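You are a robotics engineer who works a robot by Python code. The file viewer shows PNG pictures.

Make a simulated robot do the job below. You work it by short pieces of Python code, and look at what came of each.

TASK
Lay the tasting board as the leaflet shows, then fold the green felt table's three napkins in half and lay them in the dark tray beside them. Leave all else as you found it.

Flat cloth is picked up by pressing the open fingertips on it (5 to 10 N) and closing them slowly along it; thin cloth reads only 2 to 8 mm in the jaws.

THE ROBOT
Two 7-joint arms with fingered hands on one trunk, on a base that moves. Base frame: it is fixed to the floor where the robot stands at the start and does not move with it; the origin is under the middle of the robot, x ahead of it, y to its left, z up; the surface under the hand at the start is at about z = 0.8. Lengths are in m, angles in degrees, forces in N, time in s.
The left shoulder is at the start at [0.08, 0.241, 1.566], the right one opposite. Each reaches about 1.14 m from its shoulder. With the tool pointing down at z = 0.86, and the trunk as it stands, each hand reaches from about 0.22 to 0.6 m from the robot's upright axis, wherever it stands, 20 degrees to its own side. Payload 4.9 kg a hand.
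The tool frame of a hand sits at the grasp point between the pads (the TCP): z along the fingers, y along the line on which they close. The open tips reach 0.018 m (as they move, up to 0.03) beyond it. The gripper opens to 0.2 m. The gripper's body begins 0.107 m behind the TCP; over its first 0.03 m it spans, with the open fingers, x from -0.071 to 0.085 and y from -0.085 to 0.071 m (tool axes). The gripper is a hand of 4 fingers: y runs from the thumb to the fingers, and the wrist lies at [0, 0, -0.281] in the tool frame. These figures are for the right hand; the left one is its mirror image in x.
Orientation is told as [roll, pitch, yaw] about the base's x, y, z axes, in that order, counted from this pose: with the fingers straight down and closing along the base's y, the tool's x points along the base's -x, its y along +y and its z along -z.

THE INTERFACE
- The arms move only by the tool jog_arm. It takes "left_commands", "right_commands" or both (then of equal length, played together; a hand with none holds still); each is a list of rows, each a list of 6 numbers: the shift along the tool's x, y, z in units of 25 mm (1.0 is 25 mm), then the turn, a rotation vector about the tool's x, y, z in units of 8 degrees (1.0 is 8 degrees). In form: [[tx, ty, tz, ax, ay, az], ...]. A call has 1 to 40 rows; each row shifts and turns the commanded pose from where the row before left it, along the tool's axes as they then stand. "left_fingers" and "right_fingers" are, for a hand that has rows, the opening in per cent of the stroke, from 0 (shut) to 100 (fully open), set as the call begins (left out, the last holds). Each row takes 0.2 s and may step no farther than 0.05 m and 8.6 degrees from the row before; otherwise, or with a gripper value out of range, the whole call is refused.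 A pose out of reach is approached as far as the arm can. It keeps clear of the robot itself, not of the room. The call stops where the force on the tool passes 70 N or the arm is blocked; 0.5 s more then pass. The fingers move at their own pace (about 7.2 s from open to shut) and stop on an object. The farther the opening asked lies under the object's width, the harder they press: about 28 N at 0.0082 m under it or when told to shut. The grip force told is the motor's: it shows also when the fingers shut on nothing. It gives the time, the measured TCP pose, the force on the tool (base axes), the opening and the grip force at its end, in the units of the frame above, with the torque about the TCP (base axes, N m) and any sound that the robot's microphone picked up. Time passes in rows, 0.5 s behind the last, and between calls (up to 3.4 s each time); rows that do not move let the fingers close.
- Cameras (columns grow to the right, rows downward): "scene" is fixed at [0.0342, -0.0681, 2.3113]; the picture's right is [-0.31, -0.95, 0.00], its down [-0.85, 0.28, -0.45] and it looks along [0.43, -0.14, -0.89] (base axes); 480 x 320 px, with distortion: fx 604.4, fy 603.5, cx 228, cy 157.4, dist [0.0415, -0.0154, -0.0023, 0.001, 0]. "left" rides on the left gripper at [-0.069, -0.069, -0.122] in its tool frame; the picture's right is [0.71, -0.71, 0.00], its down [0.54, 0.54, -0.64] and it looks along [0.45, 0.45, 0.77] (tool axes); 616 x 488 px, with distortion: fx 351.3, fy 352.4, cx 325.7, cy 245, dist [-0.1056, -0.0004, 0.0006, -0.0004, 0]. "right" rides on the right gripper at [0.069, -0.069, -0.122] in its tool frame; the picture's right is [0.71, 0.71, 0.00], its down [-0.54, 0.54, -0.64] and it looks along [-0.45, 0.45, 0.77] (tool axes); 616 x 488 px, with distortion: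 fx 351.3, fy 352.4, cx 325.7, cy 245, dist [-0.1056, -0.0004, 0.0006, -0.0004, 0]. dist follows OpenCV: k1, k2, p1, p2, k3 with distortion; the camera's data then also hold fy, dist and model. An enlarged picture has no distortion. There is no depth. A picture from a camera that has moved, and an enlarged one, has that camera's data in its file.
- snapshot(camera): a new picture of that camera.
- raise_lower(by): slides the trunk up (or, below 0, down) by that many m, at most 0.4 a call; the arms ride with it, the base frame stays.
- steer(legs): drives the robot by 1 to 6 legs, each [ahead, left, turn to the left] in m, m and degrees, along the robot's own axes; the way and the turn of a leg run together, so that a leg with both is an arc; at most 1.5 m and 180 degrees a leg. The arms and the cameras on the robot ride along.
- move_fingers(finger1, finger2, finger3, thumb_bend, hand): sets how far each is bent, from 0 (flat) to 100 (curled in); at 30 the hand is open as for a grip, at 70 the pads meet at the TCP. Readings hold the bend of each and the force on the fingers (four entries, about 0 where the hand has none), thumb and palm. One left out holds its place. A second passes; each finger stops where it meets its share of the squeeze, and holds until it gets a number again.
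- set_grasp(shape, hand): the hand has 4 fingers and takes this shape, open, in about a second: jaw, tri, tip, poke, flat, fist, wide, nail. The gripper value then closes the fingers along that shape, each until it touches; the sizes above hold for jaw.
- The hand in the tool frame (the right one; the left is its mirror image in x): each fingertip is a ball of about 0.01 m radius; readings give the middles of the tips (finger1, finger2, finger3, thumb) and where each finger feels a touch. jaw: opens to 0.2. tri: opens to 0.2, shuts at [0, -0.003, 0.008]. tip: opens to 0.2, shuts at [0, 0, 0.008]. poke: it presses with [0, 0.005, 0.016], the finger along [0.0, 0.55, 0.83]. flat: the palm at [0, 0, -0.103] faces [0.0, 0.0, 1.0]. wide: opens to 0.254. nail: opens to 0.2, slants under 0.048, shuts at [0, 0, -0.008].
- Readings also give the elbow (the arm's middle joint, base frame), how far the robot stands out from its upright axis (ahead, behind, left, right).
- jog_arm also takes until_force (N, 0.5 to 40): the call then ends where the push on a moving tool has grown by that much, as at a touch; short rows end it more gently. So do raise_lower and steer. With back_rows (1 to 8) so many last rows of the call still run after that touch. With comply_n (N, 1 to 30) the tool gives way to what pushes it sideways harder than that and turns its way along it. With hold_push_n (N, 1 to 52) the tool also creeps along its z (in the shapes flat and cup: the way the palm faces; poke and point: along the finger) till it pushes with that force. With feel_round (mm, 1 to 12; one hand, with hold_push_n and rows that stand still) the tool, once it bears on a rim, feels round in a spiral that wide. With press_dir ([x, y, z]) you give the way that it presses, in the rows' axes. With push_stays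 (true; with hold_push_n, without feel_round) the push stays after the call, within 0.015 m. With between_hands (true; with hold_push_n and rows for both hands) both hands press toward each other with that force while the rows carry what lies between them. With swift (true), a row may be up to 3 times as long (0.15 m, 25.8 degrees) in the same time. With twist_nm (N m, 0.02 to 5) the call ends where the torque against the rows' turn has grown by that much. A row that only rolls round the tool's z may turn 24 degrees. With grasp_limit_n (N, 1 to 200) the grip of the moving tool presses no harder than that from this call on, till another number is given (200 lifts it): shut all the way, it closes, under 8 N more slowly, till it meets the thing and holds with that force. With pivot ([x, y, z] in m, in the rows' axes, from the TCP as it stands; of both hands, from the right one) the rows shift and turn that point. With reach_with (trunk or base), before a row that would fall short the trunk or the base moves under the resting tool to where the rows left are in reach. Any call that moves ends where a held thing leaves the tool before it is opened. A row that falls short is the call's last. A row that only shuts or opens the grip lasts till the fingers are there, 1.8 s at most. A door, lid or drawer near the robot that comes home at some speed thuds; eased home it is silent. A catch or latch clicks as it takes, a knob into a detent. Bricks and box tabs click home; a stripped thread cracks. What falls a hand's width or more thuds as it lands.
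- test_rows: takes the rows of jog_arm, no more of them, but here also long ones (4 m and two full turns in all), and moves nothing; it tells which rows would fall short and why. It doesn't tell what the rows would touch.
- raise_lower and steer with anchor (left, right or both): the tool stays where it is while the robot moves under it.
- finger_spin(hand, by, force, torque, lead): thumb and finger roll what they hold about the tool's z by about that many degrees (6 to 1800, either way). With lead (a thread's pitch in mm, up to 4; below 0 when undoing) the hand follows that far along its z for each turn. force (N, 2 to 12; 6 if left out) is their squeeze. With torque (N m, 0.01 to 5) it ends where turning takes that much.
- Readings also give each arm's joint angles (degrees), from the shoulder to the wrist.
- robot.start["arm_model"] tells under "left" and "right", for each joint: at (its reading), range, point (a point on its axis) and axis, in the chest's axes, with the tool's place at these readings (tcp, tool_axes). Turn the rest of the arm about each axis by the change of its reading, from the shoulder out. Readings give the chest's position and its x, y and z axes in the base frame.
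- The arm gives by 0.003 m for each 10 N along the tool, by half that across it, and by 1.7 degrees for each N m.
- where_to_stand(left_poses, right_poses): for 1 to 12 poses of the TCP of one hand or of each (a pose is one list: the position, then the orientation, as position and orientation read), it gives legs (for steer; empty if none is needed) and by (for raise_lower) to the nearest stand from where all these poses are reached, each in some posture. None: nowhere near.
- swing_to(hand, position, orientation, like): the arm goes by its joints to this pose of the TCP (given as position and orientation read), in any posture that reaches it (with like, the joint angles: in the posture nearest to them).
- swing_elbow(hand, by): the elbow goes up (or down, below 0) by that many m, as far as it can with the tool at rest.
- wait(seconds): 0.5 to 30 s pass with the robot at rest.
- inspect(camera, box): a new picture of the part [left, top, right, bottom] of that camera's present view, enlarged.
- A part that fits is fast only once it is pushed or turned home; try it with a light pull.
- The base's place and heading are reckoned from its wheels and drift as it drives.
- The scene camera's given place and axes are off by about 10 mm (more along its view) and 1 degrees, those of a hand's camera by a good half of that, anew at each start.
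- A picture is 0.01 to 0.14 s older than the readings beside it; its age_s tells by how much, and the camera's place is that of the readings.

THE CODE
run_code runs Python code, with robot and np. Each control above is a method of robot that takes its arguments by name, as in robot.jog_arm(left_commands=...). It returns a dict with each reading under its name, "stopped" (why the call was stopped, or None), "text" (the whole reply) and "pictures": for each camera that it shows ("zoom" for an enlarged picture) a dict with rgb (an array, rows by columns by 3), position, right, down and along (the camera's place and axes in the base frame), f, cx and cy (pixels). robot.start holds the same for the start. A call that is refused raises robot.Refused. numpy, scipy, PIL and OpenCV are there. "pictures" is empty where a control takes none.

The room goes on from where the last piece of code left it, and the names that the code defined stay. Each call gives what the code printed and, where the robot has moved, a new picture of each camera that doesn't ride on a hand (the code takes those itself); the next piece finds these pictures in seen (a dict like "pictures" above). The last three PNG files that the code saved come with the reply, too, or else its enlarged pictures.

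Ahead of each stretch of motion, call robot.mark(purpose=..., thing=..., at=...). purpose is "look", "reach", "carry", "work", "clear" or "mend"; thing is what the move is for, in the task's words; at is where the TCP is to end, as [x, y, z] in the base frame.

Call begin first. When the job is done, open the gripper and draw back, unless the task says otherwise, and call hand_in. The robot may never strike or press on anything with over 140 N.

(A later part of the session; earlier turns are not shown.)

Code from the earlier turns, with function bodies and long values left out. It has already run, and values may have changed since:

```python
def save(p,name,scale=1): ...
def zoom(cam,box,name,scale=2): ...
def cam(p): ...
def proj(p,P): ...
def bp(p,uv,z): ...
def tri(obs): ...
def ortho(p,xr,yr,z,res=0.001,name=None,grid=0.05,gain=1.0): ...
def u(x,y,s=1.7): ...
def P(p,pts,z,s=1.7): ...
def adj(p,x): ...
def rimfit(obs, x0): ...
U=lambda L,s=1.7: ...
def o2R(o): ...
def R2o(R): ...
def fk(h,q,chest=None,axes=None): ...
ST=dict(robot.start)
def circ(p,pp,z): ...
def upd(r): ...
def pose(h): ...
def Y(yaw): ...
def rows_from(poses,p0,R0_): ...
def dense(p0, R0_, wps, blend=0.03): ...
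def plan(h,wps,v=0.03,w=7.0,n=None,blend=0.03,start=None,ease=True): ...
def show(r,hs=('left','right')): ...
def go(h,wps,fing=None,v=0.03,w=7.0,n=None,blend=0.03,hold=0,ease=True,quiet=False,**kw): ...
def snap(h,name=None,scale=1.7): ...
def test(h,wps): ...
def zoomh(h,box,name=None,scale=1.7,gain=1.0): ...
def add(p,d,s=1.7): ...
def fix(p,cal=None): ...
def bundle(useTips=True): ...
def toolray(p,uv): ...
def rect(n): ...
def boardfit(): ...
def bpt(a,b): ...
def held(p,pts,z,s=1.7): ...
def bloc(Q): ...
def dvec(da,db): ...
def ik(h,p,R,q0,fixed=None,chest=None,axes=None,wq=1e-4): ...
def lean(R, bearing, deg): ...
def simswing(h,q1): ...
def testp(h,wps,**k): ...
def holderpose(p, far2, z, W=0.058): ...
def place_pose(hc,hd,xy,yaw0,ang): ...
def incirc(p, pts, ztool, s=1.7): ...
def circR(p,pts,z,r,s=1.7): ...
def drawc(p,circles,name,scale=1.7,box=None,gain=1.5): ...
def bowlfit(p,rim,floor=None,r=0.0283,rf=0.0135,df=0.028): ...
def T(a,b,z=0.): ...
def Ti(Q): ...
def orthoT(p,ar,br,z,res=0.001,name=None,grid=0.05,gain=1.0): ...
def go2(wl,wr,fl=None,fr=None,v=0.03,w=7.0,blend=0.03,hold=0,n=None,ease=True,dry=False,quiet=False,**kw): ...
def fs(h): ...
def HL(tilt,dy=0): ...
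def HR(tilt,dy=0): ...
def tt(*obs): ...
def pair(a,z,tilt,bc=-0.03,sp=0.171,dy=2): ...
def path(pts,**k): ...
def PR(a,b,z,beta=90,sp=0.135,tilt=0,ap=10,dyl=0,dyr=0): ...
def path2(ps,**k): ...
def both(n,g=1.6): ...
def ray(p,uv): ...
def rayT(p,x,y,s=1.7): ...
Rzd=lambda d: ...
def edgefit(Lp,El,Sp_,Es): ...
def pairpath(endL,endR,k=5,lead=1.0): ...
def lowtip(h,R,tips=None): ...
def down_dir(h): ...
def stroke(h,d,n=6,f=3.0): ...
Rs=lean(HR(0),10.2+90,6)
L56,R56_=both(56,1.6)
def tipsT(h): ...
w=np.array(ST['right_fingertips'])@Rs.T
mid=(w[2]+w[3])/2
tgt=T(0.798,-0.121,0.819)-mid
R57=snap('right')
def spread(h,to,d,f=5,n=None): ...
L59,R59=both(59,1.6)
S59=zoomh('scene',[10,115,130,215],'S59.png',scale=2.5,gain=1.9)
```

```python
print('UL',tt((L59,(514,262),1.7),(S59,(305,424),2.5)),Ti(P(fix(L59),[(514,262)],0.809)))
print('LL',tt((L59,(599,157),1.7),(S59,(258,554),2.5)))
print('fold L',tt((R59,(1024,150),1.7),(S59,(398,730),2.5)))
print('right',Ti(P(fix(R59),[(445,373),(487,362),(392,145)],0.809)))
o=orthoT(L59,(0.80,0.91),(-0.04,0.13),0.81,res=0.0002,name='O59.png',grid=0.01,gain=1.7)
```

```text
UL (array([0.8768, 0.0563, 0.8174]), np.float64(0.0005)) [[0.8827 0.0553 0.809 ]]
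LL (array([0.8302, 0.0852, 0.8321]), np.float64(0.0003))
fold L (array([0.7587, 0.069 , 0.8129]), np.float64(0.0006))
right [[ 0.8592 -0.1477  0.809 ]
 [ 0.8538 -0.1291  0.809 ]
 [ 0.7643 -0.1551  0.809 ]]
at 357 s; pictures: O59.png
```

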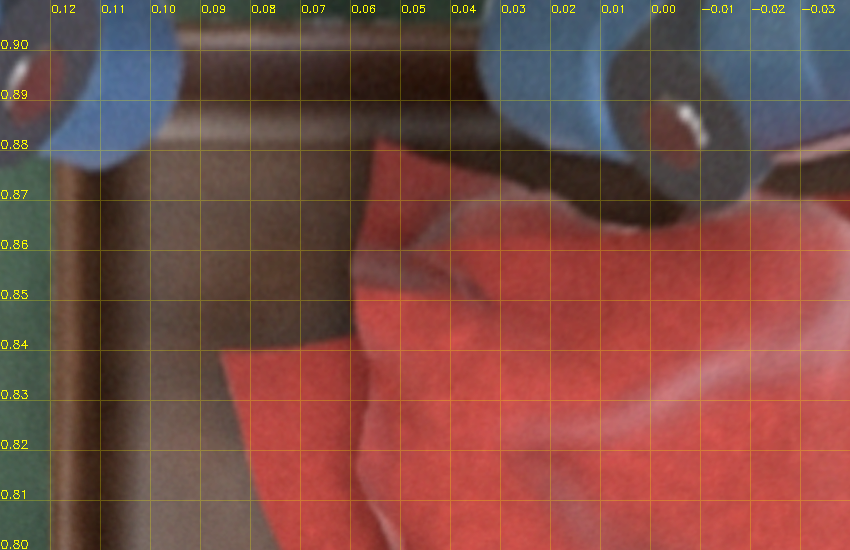

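```python
Rl=lean(HL(0),10.2-45,24)
tipl,w=lowtip('left',Rl); print(Ti(w))
c0=T(0.866,0.042,0.8175)-tipl
robot.mark(purpose="mend",thing="red napkin",at=[float(x) for x in T(0.85,0.07,0.8175)-tipl])
wl=[(c0+[0,0,0.03],Rl),(c0,Rl)]; wr=[(T(0.72,-0.09,0.92),HR(8))]
print(go2(wl,wr,v=0.012,w=4,blend=0.012,dry=True))
r=go2(wl,wr,v=0.012,w=4,blend=0.012,quiet=True); print(r['stopped'])
r=go('left',[],hold=2,hold_push_n=3,press_dir=down_dir('left'),quiet=True); print(tipsT('left'),ST['left_ft_force'])
r=stroke('left',(-0.016,0.029),n=6)
r=go('left',[(pose('left')[0]+[0,0,0.03],Rl),(T(0.82,0.085,0.91),HL(6))],v=0.015,w=5,blend=0.015,quiet=True)
L60,R60=both(60,1.6)
S60=zoomh('scene',[10,115,130,215],'S60.png',scale=2.5,gain=1.9)
```

```text
[[-0.0253 -0.0298 -0.0071]
 [ 0.0279 -0.0286  0.0089]
 [ 0.0307  0.0257 -0.007 ]
 [-0.024   0.0236 -0.0234]]
(10, ['every row is in reach'])
None
[[ 0.8645 -0.0109  0.8318]
 [ 0.9177 -0.0096  0.8479]
 [ 0.9205  0.0446  0.8319]
 [ 0.8681  0.0406  0.816 ]] [0.5, 0.3, 3.4]
left None [[0.851  0.0709 0.8161]] [0.5, -0.6, 4.6]
at 365 s; pictures: scene, L60.png, R60.png, S60.png
```

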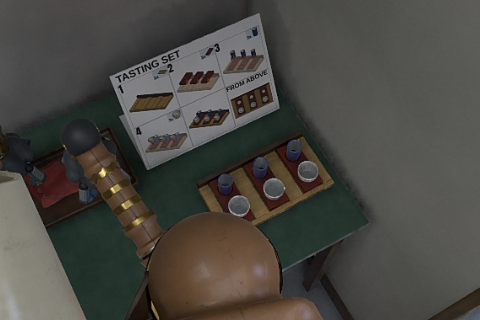

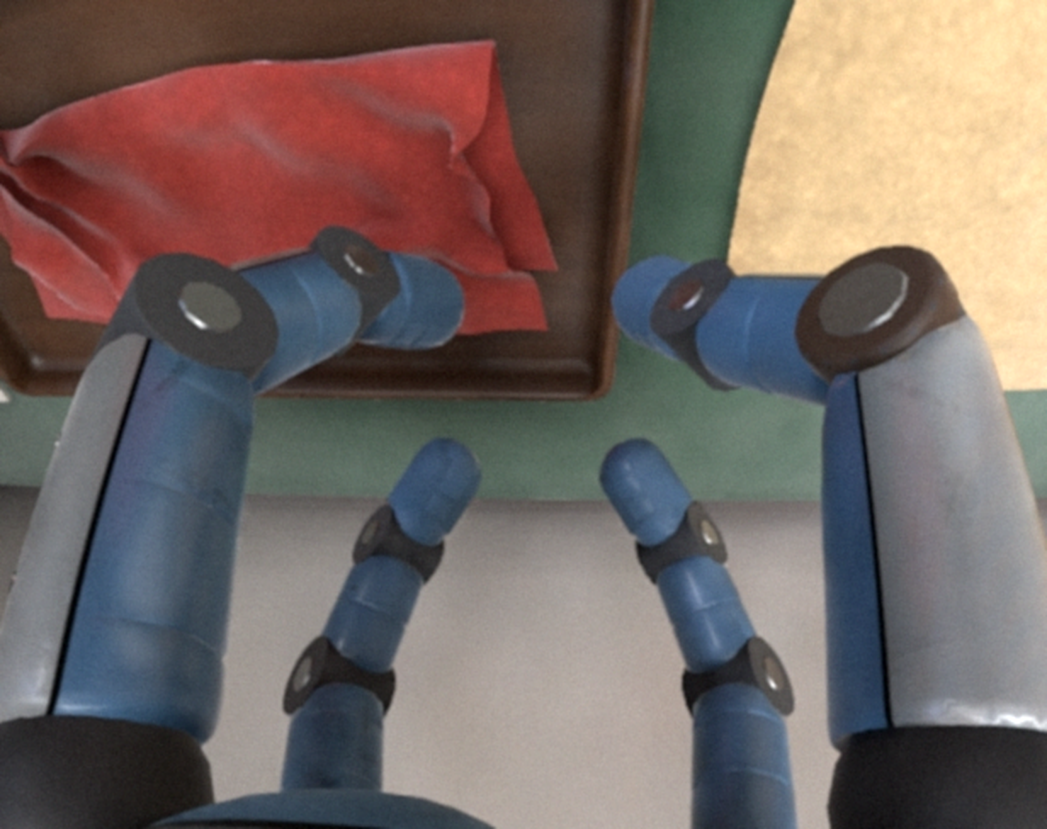

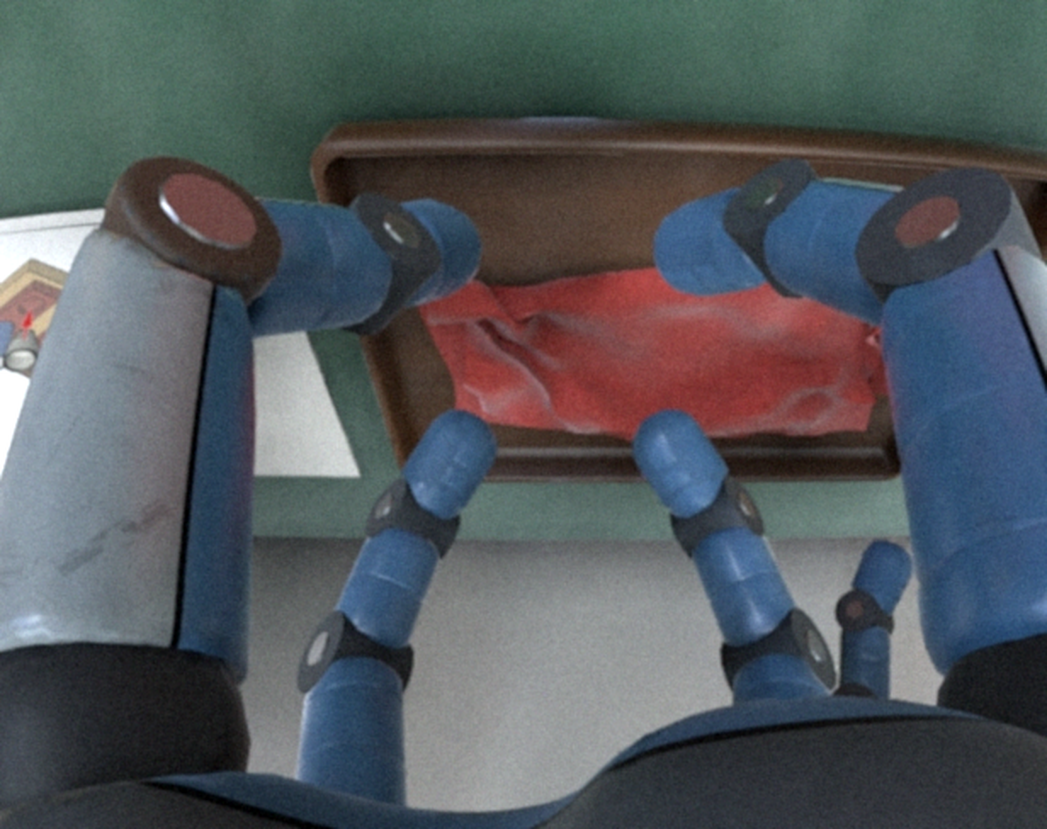

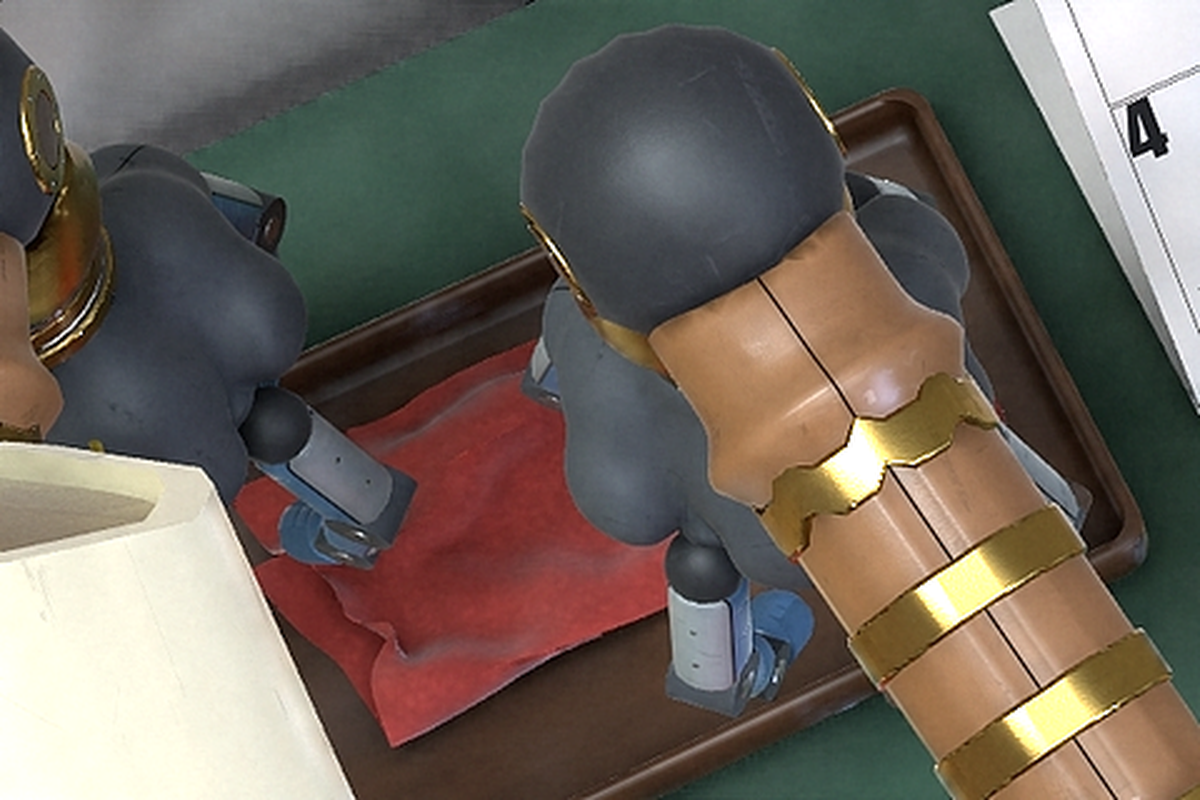

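```python
print(Ti(P(fix(L60),[(549,330),(557,270),(494,41),(48,317)],0.809)))
print(Ti(P(fix(R60),[(866,431),(487,420),(455,405)],0.809)))
o=orthoT(L60,(0.70,0.91),(-0.19,0.13),0.81,res=0.0003,name='O60.png',grid=0.02,gain=1.7)
```

```text
[[ 0.8665  0.088   0.809 ]
 [ 0.8365  0.0912  0.809 ]
 [ 0.7529  0.0707  0.809 ]
 [ 0.8553 -0.1441  0.809 ]]
[[ 0.8697  0.0871  0.809 ]
 [ 0.8596 -0.1304  0.809 ]
 [ 0.8475 -0.1465  0.809 ]]
at 365 s; pictures: O60.png
```

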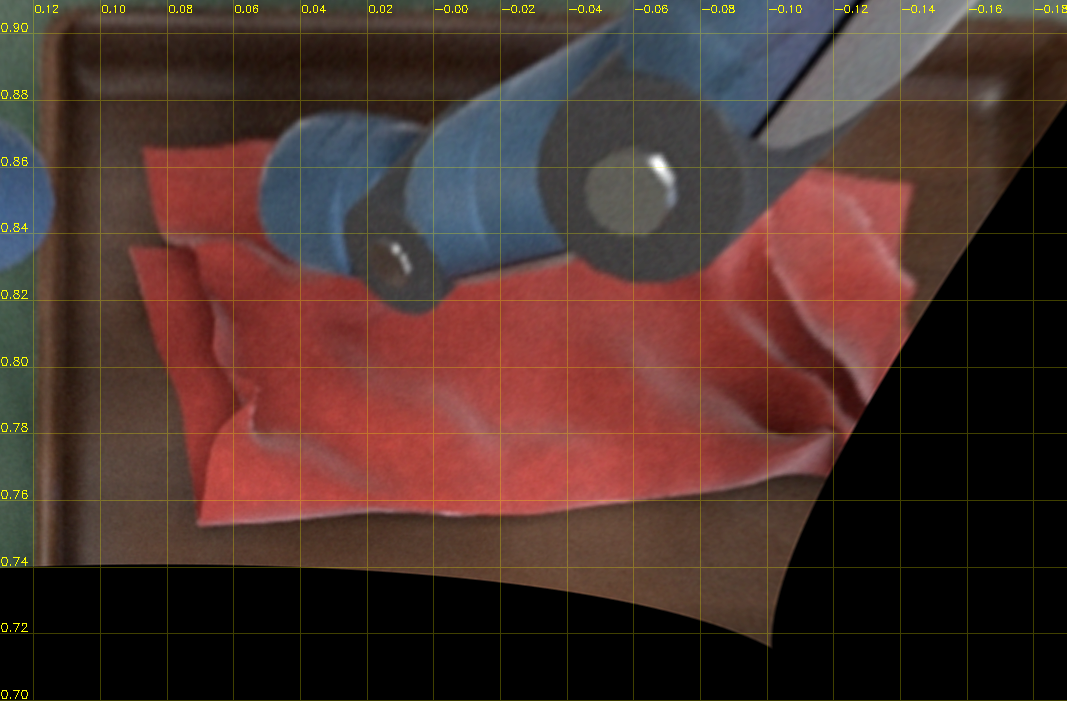

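```python
c0=T(0.8575,0.076,0.817)-tipl
robot.mark(purpose="mend",thing="red napkin",at=[float(x) for x in T(0.839,0.079,0.817)-tipl])
r=go('left',[(c0+[0,0,0.028],Rl),(c0,Rl)],v=0.014,w=5,blend=0.012,quiet=True)
r=go('left',[],hold=1,hold_push_n=3,press_dir=down_dir('left'),quiet=True); print(tipsT('left')[3],ST['left_ft_force'])
r=stroke('left',(-0.019,0.002),n=4)
r=go('left',[(pose('left')[0]+[0,0,0.03],Rl),(T(0.80,0.10,0.91),HL(6))],v=0.018,w=6,blend=0.015,quiet=True)
L61=snap('left'); save(dict(rgb=np.clip(L61['rgb']*1.6,0,255)),'L61.png',1.7)
o=orthoT(L61,(0.70,0.91),(-0.19,0.13),0.81,res=0.0003,name='O61.png',grid=0.02,gain=1.7)
```

```text
[0.8594 0.0756 0.8158] [0.8, 0.7, 0.3]
left None [[0.8414 0.0769 0.8153]] [4.4, 1.5, 6.7]
at 371 s; pictures: scene, L61.png, O61.png
```

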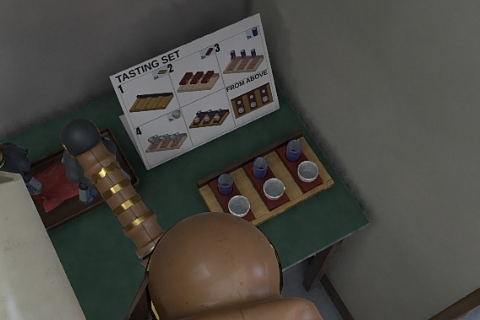

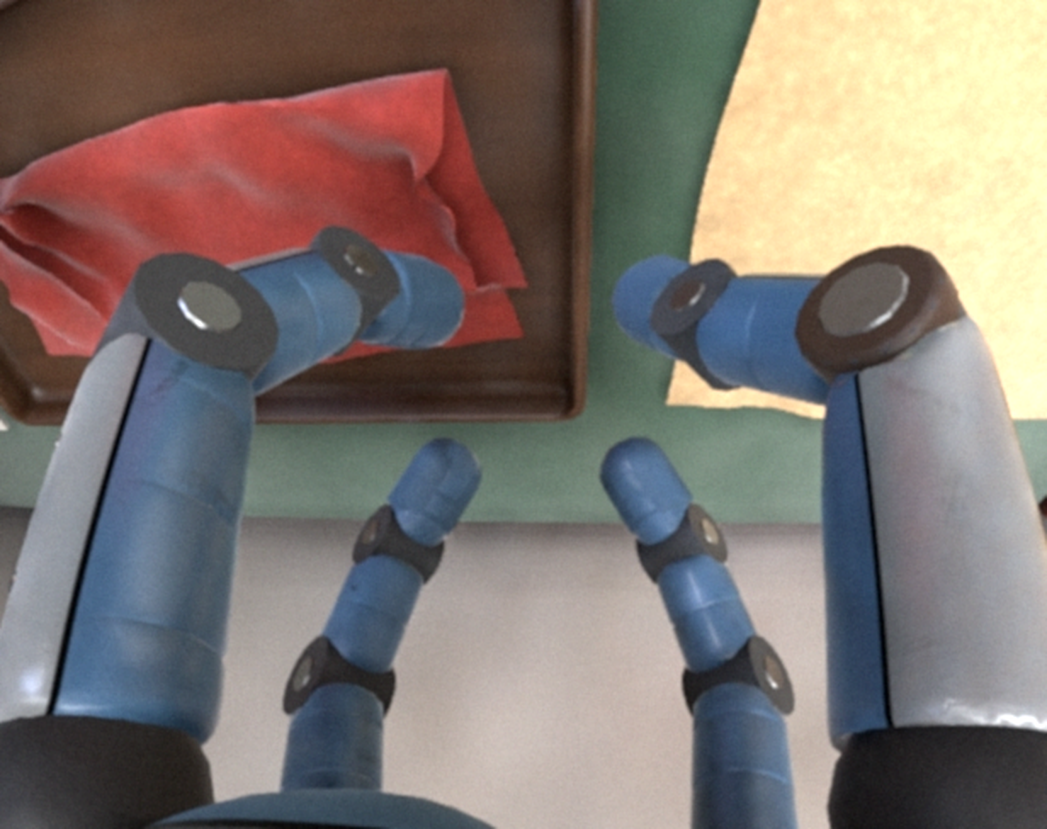

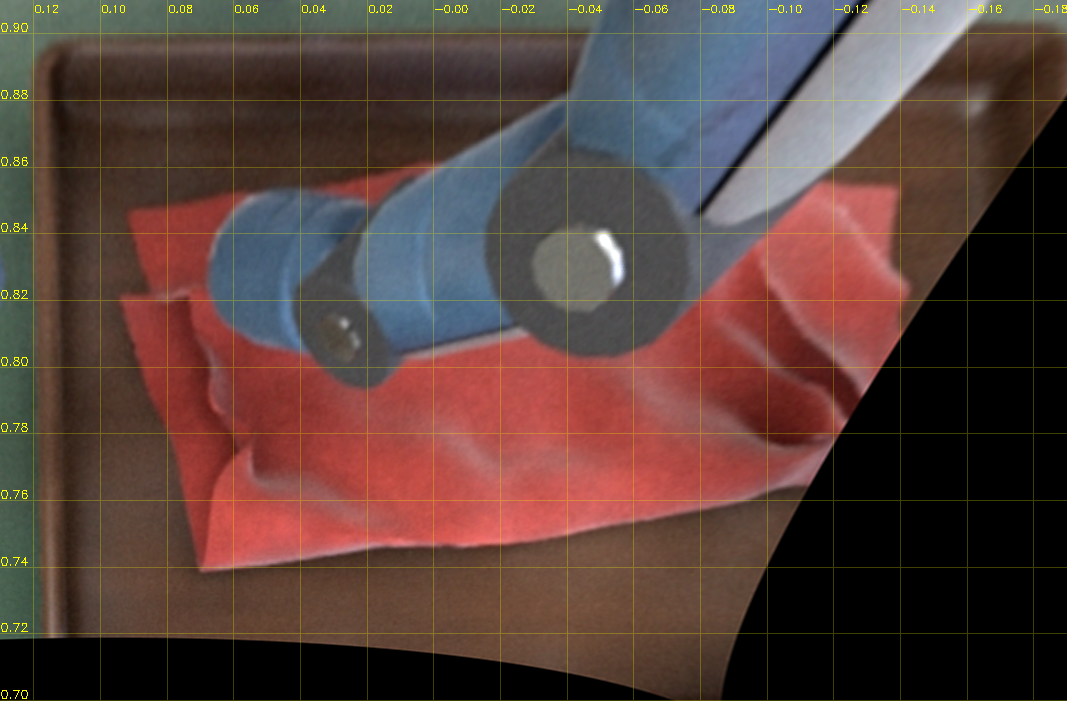

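```python
wl=[(T(0.70,0.27,0.915),HL(3)),(T(0.575,0.382,0.875),HL(0))]
wr=[(T(0.65,0.07,0.915),HR(3)),(T(0.572,0.202,0.875),HR(0))]
print(go2(wl,wr,v=0.035,w=6,blend=0.05,dry=True))
robot.mark(purpose="reach",thing="white napkin",at=[float(x) for x in T(0.571,0.382,0.82)])
r=go2(wl,wr,fl=28,fr=28,v=0.035,w=6,blend=0.05)
L62,R62=both(62,1.0)
```

```text
(13, ['every row is in reach'])
t 374.8 stopped None chest z 1.5375
left [0.497, 0.4769, 0.8752] [0.2, 0.0, -124.6] F [0.5, 0.8, 0.2] w 0.0556 g 0.1 elbow [0.097, 0.376, 1.089]
   q [-10.9, -7.5, 15.3, 112.5, 2.1, -105.0, -48.4] ff [0.1, 0.1, 0.1, 0.1, 0.1, 0.0] tips [[-0.0377, 0.0, 0.0085], [0.0006, 0.0386, 0.0083], [0.0385, 0.0005, 0.0082], [-0.0005, -0.038, 0.0083]]
right [0.5265, 0.2996, 0.876] [0.3, 0.0, -34.9] F [-0.2, -0.2, -0.7] w 0.0555 g 0.1 elbow [0.2921, -0.043, 1.103]
   q [-15.1, 9.7, -30.3, 95.0, 4.9, -102.9, 1.2] ff [0.0, 0.1, 0.1, 0.1, 0.0, 0.0] tips [[0.0377, -0.0002, 0.0082], [-0.0002, 0.0369, 0.0082], [-0.0372, -0.0003, 0.0084], [0.0002, -0.038, 0.008]]
  + left joints allow a turn about the tool's z of [120.0, -220.0]
  + right joints allow a turn about the tool's z of [170.0, -180.0]
T [[0.5736 0.3814 0.8752]] [[0.5712 0.2016 0.876 ]]
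at 375 s; pictures: scene, L62.png, R62.png
```

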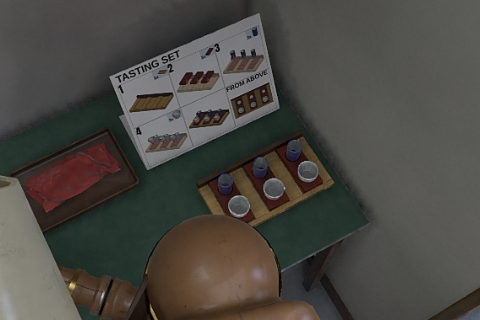

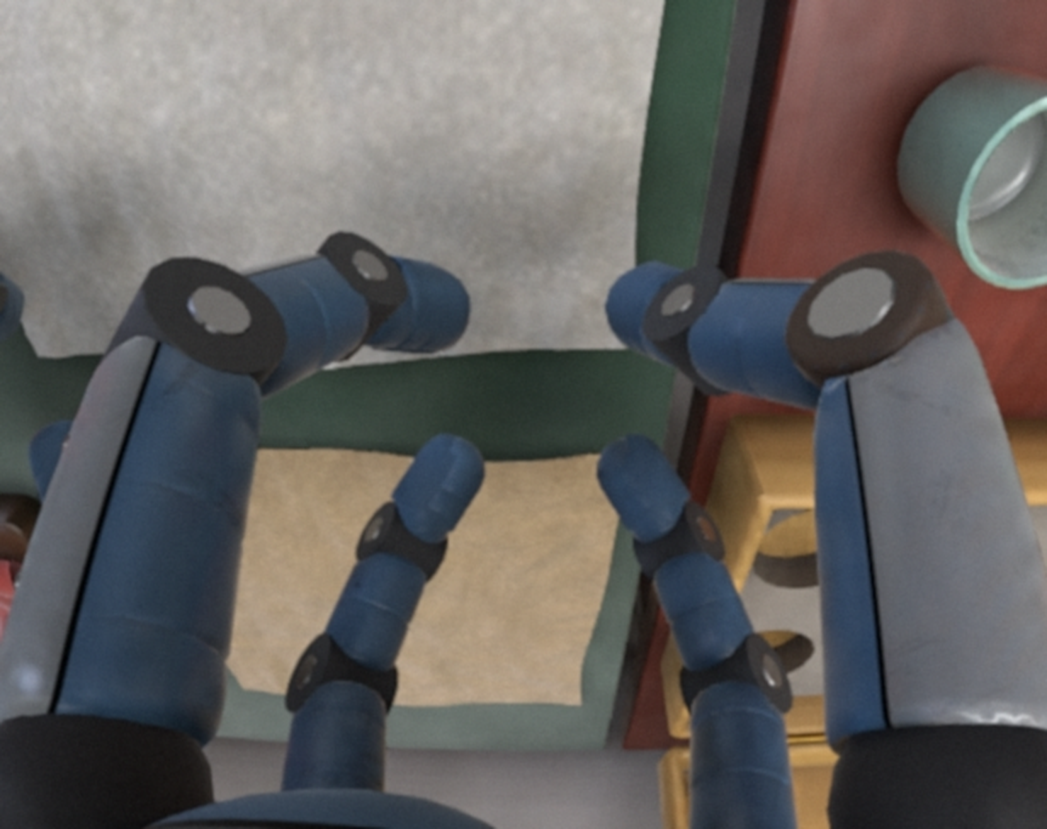

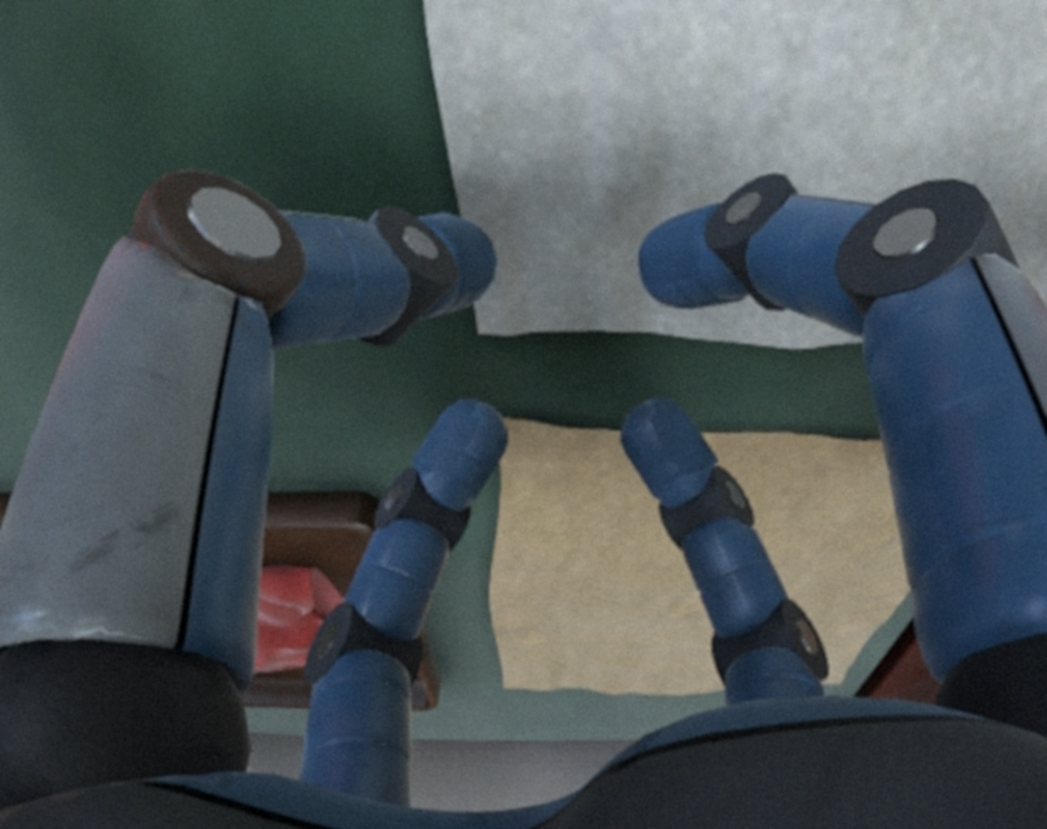

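```python
print('right',Ti(P(fix(R62),[(478,335),(458,210),(425,0),(560,333),(650,332),(790,349)],0.803)))
print('left',Ti(P(fix(L62),[(620,350),(530,351),(450,357),(330,368),(636,260),(645,120),(665,0),(38,357)],0.803)))
print('tan',Ti(P(fix(R62),[(505,417),(503,688),(700,432)],0.803)),Ti(P(fix(L62),[(600,454),(582,705),(620,520),(400,456)],0.803)))
S62=zoomh('scene',[5,120,145,235],'S62.png',scale=2.5,gain=1.9)
o=orthoT(S62,(0.68,0.92),(-0.20,0.13),0.81,res=0.0003,name='O62.png',grid=0.02,gain=1.9)
```

```text
right [[0.6044 0.1705 0.803 ]
 [0.5554 0.1677 0.803 ]
 [0.4934 0.164  0.803 ]
 [0.6038 0.2018 0.803 ]
 [0.6036 0.2362 0.803 ]
 [0.6113 0.293  0.803 ]]
left [[0.5988 0.4117 0.803 ]
 [0.5995 0.3772 0.803 ]
 [0.6024 0.3461 0.803 ]
 [0.6075 0.2976 0.803 ]
 [0.5616 0.4144 0.803 ]
 [0.5154 0.4131 0.803 ]
 [0.4826 0.4159 0.803 ]
 [0.6005 0.169  0.803 ]]
tan [[0.6453 0.1785 0.803 ]
 [0.8961 0.1621 0.803 ]
 [0.6547 0.2633 0.803 ]] [[0.6532 0.4073 0.803 ]
 [0.9023 0.4099 0.803 ]
 [0.6974 0.4198 0.803 ]
 [0.655  0.3185 0.803 ]]
at 375 s; pictures: S62.png, O62.png
```

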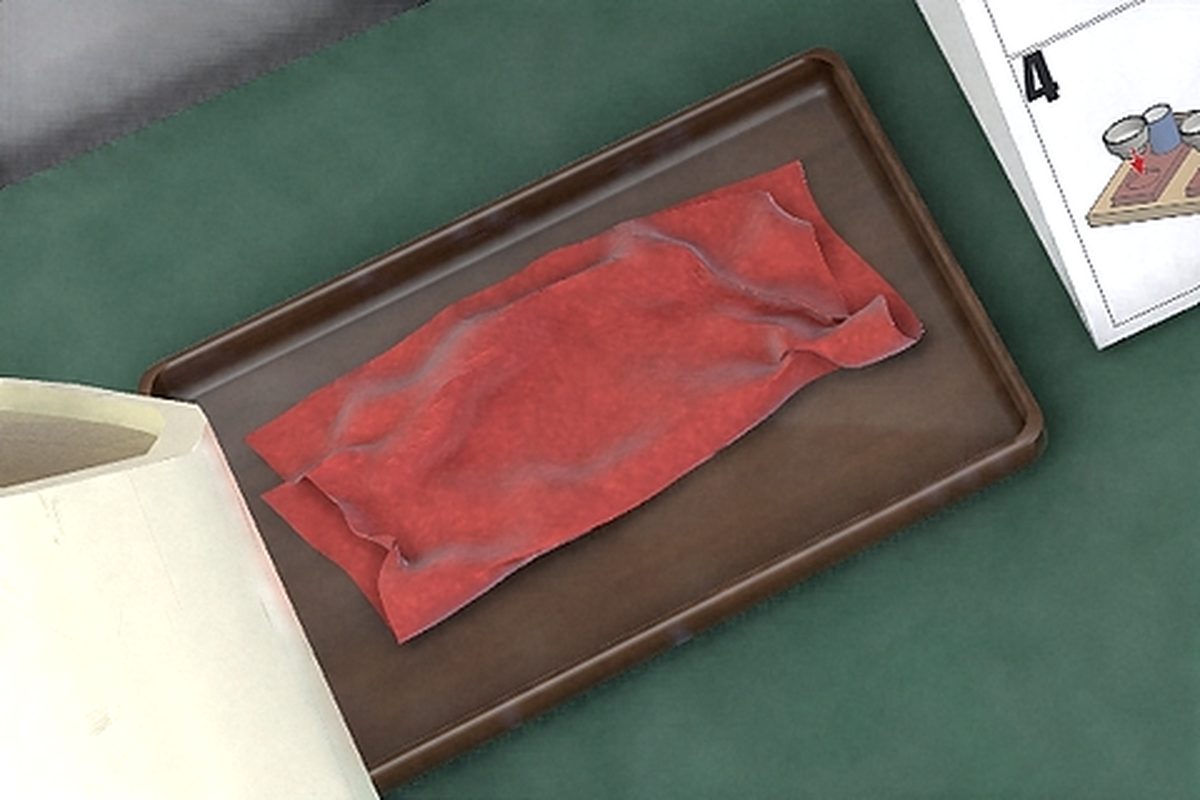

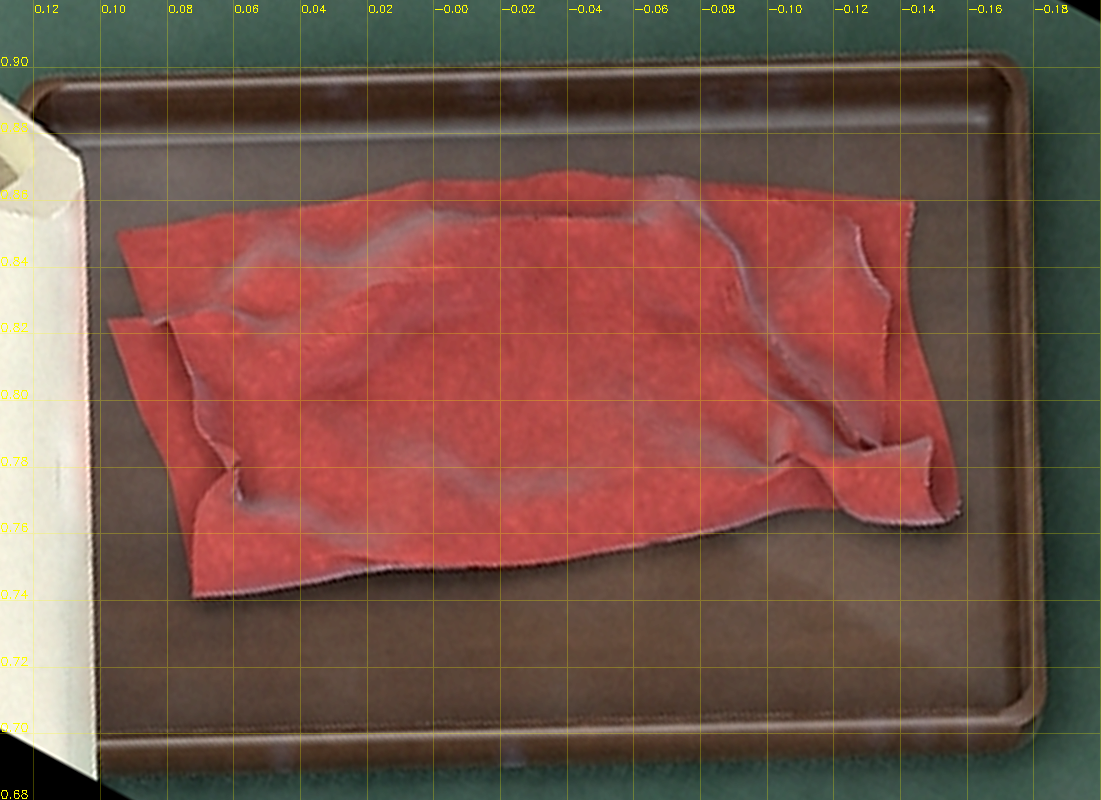

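```python
def rows2(dl,dr,n):
    out={}
    for h,d in (('left',dl),('right',dr)):
        v=pose(h)[1].T@(T(d[0],d[1],0)-T(0,0,0)+np.array([0,0,d[2] if len(d)>2 else 0]))/0.025/n
        out[h+'_commands']=[[float(x) for x in v]+[0,0,0]]*n
    return out
r=go2([(T(0.5665,0.3805,0.8235),HL(0))],[(T(0.5705,0.2025,0.8235),HR(0))],v=0.014,quiet=True)
r=upd(robot.jog_arm(**rows2((0,0),(0,0),3),hold_push_n=8)); show(r)
L63,R63=both(63,1.0)
```

```text
t 377.6 stopped None chest z 1.5377
left [0.4902, 0.4747, 0.819] [-0.2, 0.0, -124.9] F [-1.0, -0.3, 6.2] w 0.0569 g 0.0 elbow [0.087, 0.376, 1.09]
   q [-11.1, -8.8, 14.7, 105.8, 2.1, -97.3, -48.3] ff [0.0, 0.0, 0.0, 0.0, 0.0, 0.0] tips [[-0.0377, 0.0, 0.0085], [0.0004, 0.0366, 0.0077], [0.0385, 0.0005, 0.0082], [-0.0005, -0.038, 0.0083]]
right [0.526, 0.3008, 0.8193] [-0.2, 0.0, -34.6] F [-2.2, 0.0, 9.6] w 0.0562 g 0.1 elbow [0.292, -0.042, 1.103]
   q [-15.6, 9.8, -30.4, 86.9, 4.9, -95.5, 0.8] ff [0.1, 0.2, 0.1, 0.0, 0.7, 0.0] tips [[0.0377, -0.0002, 0.0082], [-0.0002, 0.0369, 0.0082], [-0.0369, -0.001, 0.0081], [0.0002, -0.038, 0.008]]
  + left_mean force [-0.05, 0.52, 3.07]
  + right_mean force [-1.11, 0.08, 4.77]
  + right_touch [None, None, None, [0.0, -0.0398, 0.0207]]
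  + left joints allow a turn about the tool's z of [130.0, -220.0]
  + right joints allow a turn about the tool's z of [170.0, -230.0]
at 378 s; pictures: scene, L63.png, R63.png
```

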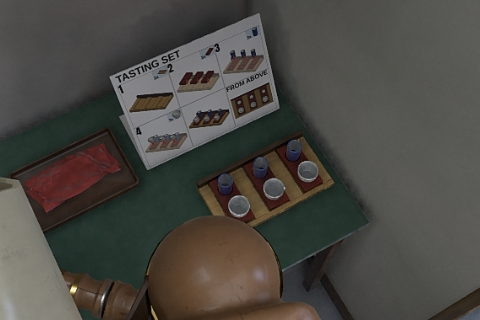

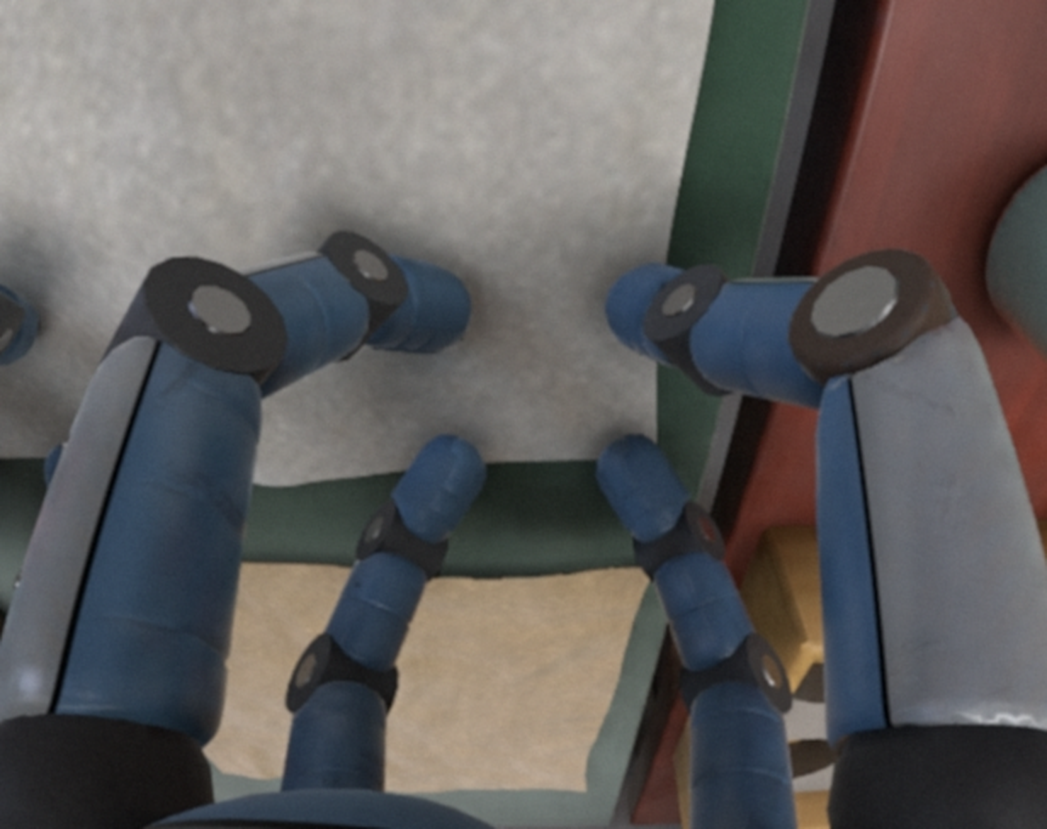

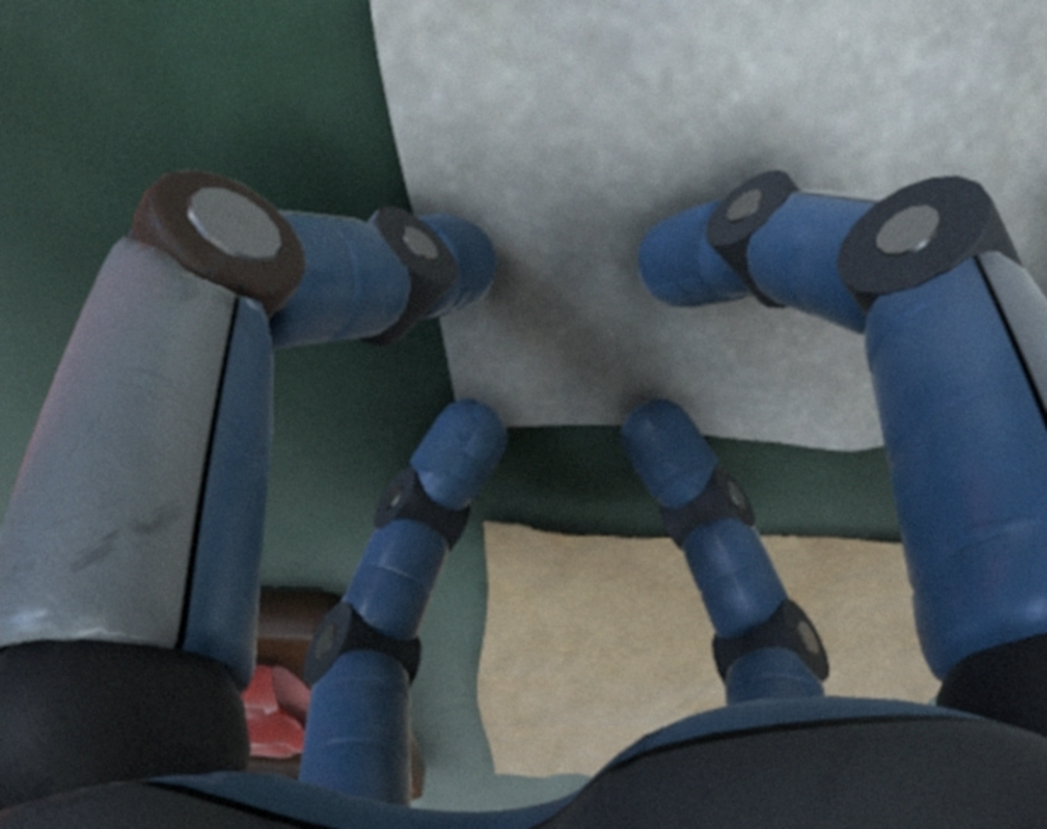

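```python
a_=rows2((0,-0.005),(0,0.005),10)
for h in a_: a_[h]=a_[h]+[[0.]*6]*3
r=upd(robot.jog_arm(**a_,left_fingers=0,right_fingers=0,hold_push_n=8)); show(r)
robot.mark(purpose="work",thing="white napkin",at=[float(x) for x in T(0.57,0.376,0.865)])
rows=[[0,0,-d/25,0,0,0] for d in (2,3,5,7,9,10,9)]
r=upd(robot.jog_arm(left_commands=rows,right_commands=rows)); show(r)
L64,R64=both(64,1.0)
```

```text
t 381.1 stopped stopped in row 1 (left hand): the held thing left the tool; the commanded pose is now the measured one chest z 1.5374
left [0.4917, 0.4736, 0.8225] [-0.1, -0.1, -124.9] F [1.0, -0.3, 5.5] w 0.0146 g 0.0 elbow [0.087, 0.376, 1.089]
   q [-11.1, -8.8, 14.6, 106.3, 2.2, -97.9, -48.1] ff [0.0, 0.1, 0.0, 0.1, 0.1, 0.0] tips [[-0.007, 0.0, 0.0117], [-0.0006, 0.0224, 0.0075], [0.0084, -0.001, 0.0119], [-0.0006, -0.0234, 0.0084]]
right [0.5265, 0.3018, 0.8204] [-0.3, -0.1, -34.6] F [-0.5, 0.9, 2.0] w 0.0097 g 28.2 elbow [0.292, -0.042, 1.103]
   q [-15.7, 9.8, -30.4, 87.2, 4.9, -95.8, 0.9] ff [0.1, 0.0, 0.1, 0.1, 0.0, 0.0] tips [[0.0122, -0.0011, -0.0024], [0.003, 0.0159, 0.0039], [-0.012, 0.0047, 0.0087], [0.0, -0.0036, 0.0069]]
  + left joints allow a turn about the tool's z of [130.0, -220.0]
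  + right joints allow a turn about the tool's z of [170.0, -180.0]
  + stopped in row 1 (left hand) the held thing left the tool; the commanded pose is now the measured one
t 383.0 stopped None chest z 1.5375
left [0.4917, 0.4737, 0.8655] [-0.2, -0.1, -124.9] F [0.5, 1.5, -1.2] w 0.0 g 2.9 elbow [0.091, 0.376, 1.089]
   q [-10.8, -8.3, 14.7, 111.9, 2.0, -103.9, -48.2] ff [0.1, 0.0, 0.0, 0.1, 0.0, 0.0] tips [[-0.0078, 0.002, 0.0086], [0.0018, 0.0145, 0.0123], [0.0092, 0.0012, 0.0104], [0.0003, -0.0107, 0.01]]
right [0.5267, 0.3021, 0.8642] [-0.3, 0.0, -34.6] F [-1.3, 0.6, -2.1] w 0.0091 g 27.4 elbow [0.294, -0.041, 1.104]
   q [-15.7, 10.1, -30.1, 92.8, 5.1, -101.7, 1.2] ff [0.0, 0.1, 0.1, 0.0, 0.0, 0.0] tips [[0.0134, -0.0007, -0.0023], [0.004, 0.0159, 0.0049], [-0.0125, 0.0061, 0.008], [-0.0006, -0.0035, 0.0065]]
  + left joints allow a turn about the tool's z of [130.0, -220.0]
  + right joints allow a turn about the tool's z of [170.0, -180.0]
at 383 s; pictures: scene, L64.png, R64.png
```

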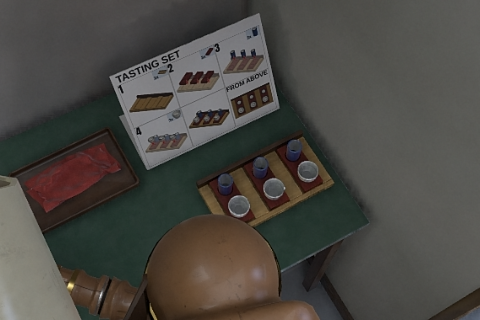

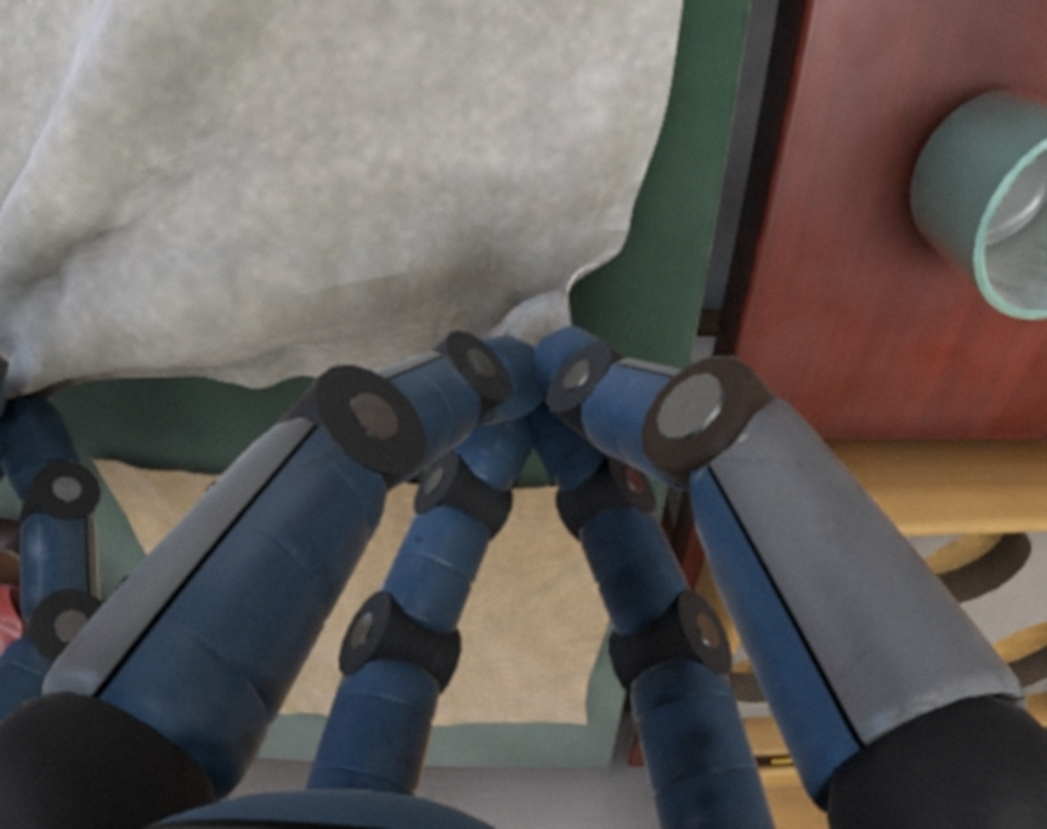

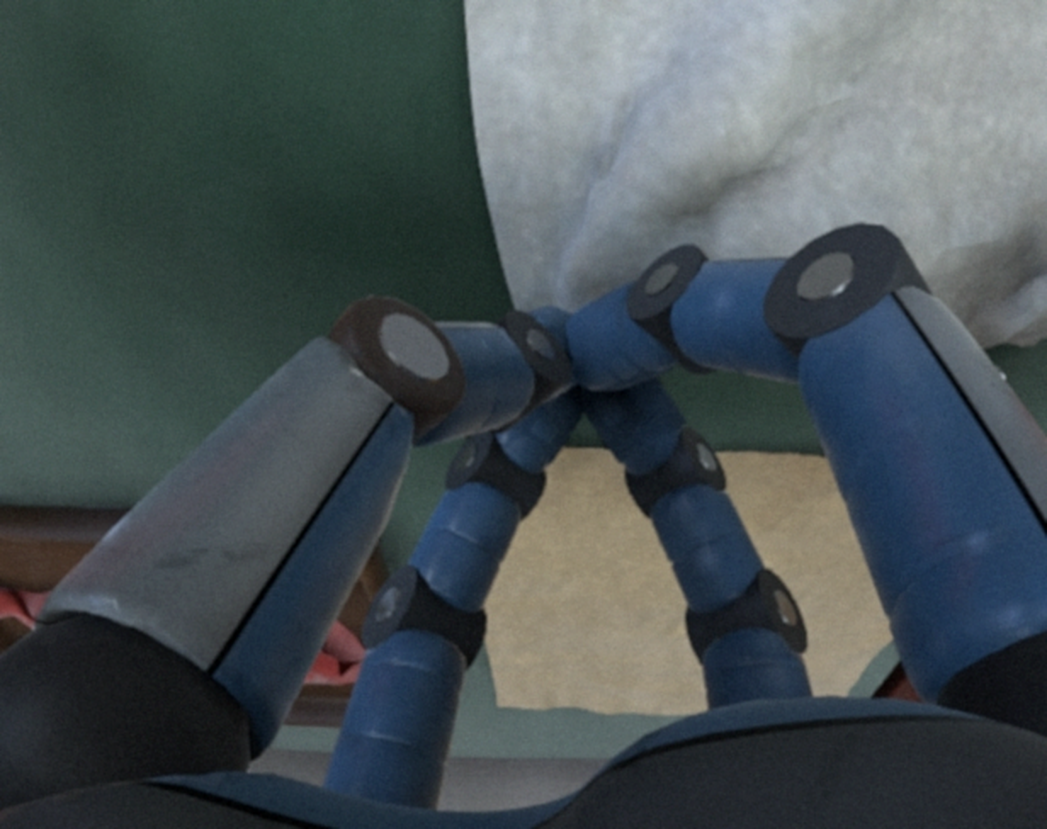

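```python
robot.mark(purpose="mend",thing="white napkin",at=[float(x) for x in T(0.56,0.365,0.82)])
r=go2([(T(0.56,0.368,0.868),HL(0))],[(T(0.572,0.203,0.84),lean(HR(0),10.2+90,12))],fl=30,v=0.006,w=2.5,hold=3)
L65,R65=both(65,1.0)
```

```text
t 385.5 stopped None chest z 1.5375
left [0.4864, 0.461, 0.8679] [0.3, 0.0, -124.9] F [0.5, 1.8, 0.1] w 0.0592 g 0.0 elbow [0.081, 0.375, 1.09]
   q [-11.3, -9.6, 13.6, 113.4, 2.5, -103.7, -46.6] ff [0.0, 0.1, 0.0, 0.0, 0.0, 0.0] tips [[-0.0386, -0.0001, 0.0079], [0.0, 0.04, 0.0082], [0.0394, -0.0003, 0.0082], [0.0007, -0.0394, 0.0085]]
right [0.5262, 0.3015, 0.8401] [8.8, 8.4, -34.3] F [-0.8, 1.6, -0.3] w 0.0091 g 28.2 elbow [0.257, -0.067, 1.094]
   q [-11.4, 4.0, -26.6, 95.2, 11.1, -90.8, -5.9] ff [0.0, 0.0, 0.0, 0.1, 0.0, 0.1] tips [[0.0134, -0.0007, -0.0023], [0.004, 0.0159, 0.0049], [-0.0125, 0.0061, 0.008], [-0.0006, -0.0035, 0.0065]]
  + left_mean force [0.52, 1.77, 0.12]
  + right_mean force [-0.84, 1.66, -0.39]
  + left joints allow a turn about the tool's z of [130.0, -220.0]
  + right joints allow a turn about the tool's z of [180.0, -160.0]
T [[0.5603 0.3676 0.8679]] [[0.5713 0.2036 0.8401]]
at 386 s; pictures: scene, L65.png, R65.png
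```

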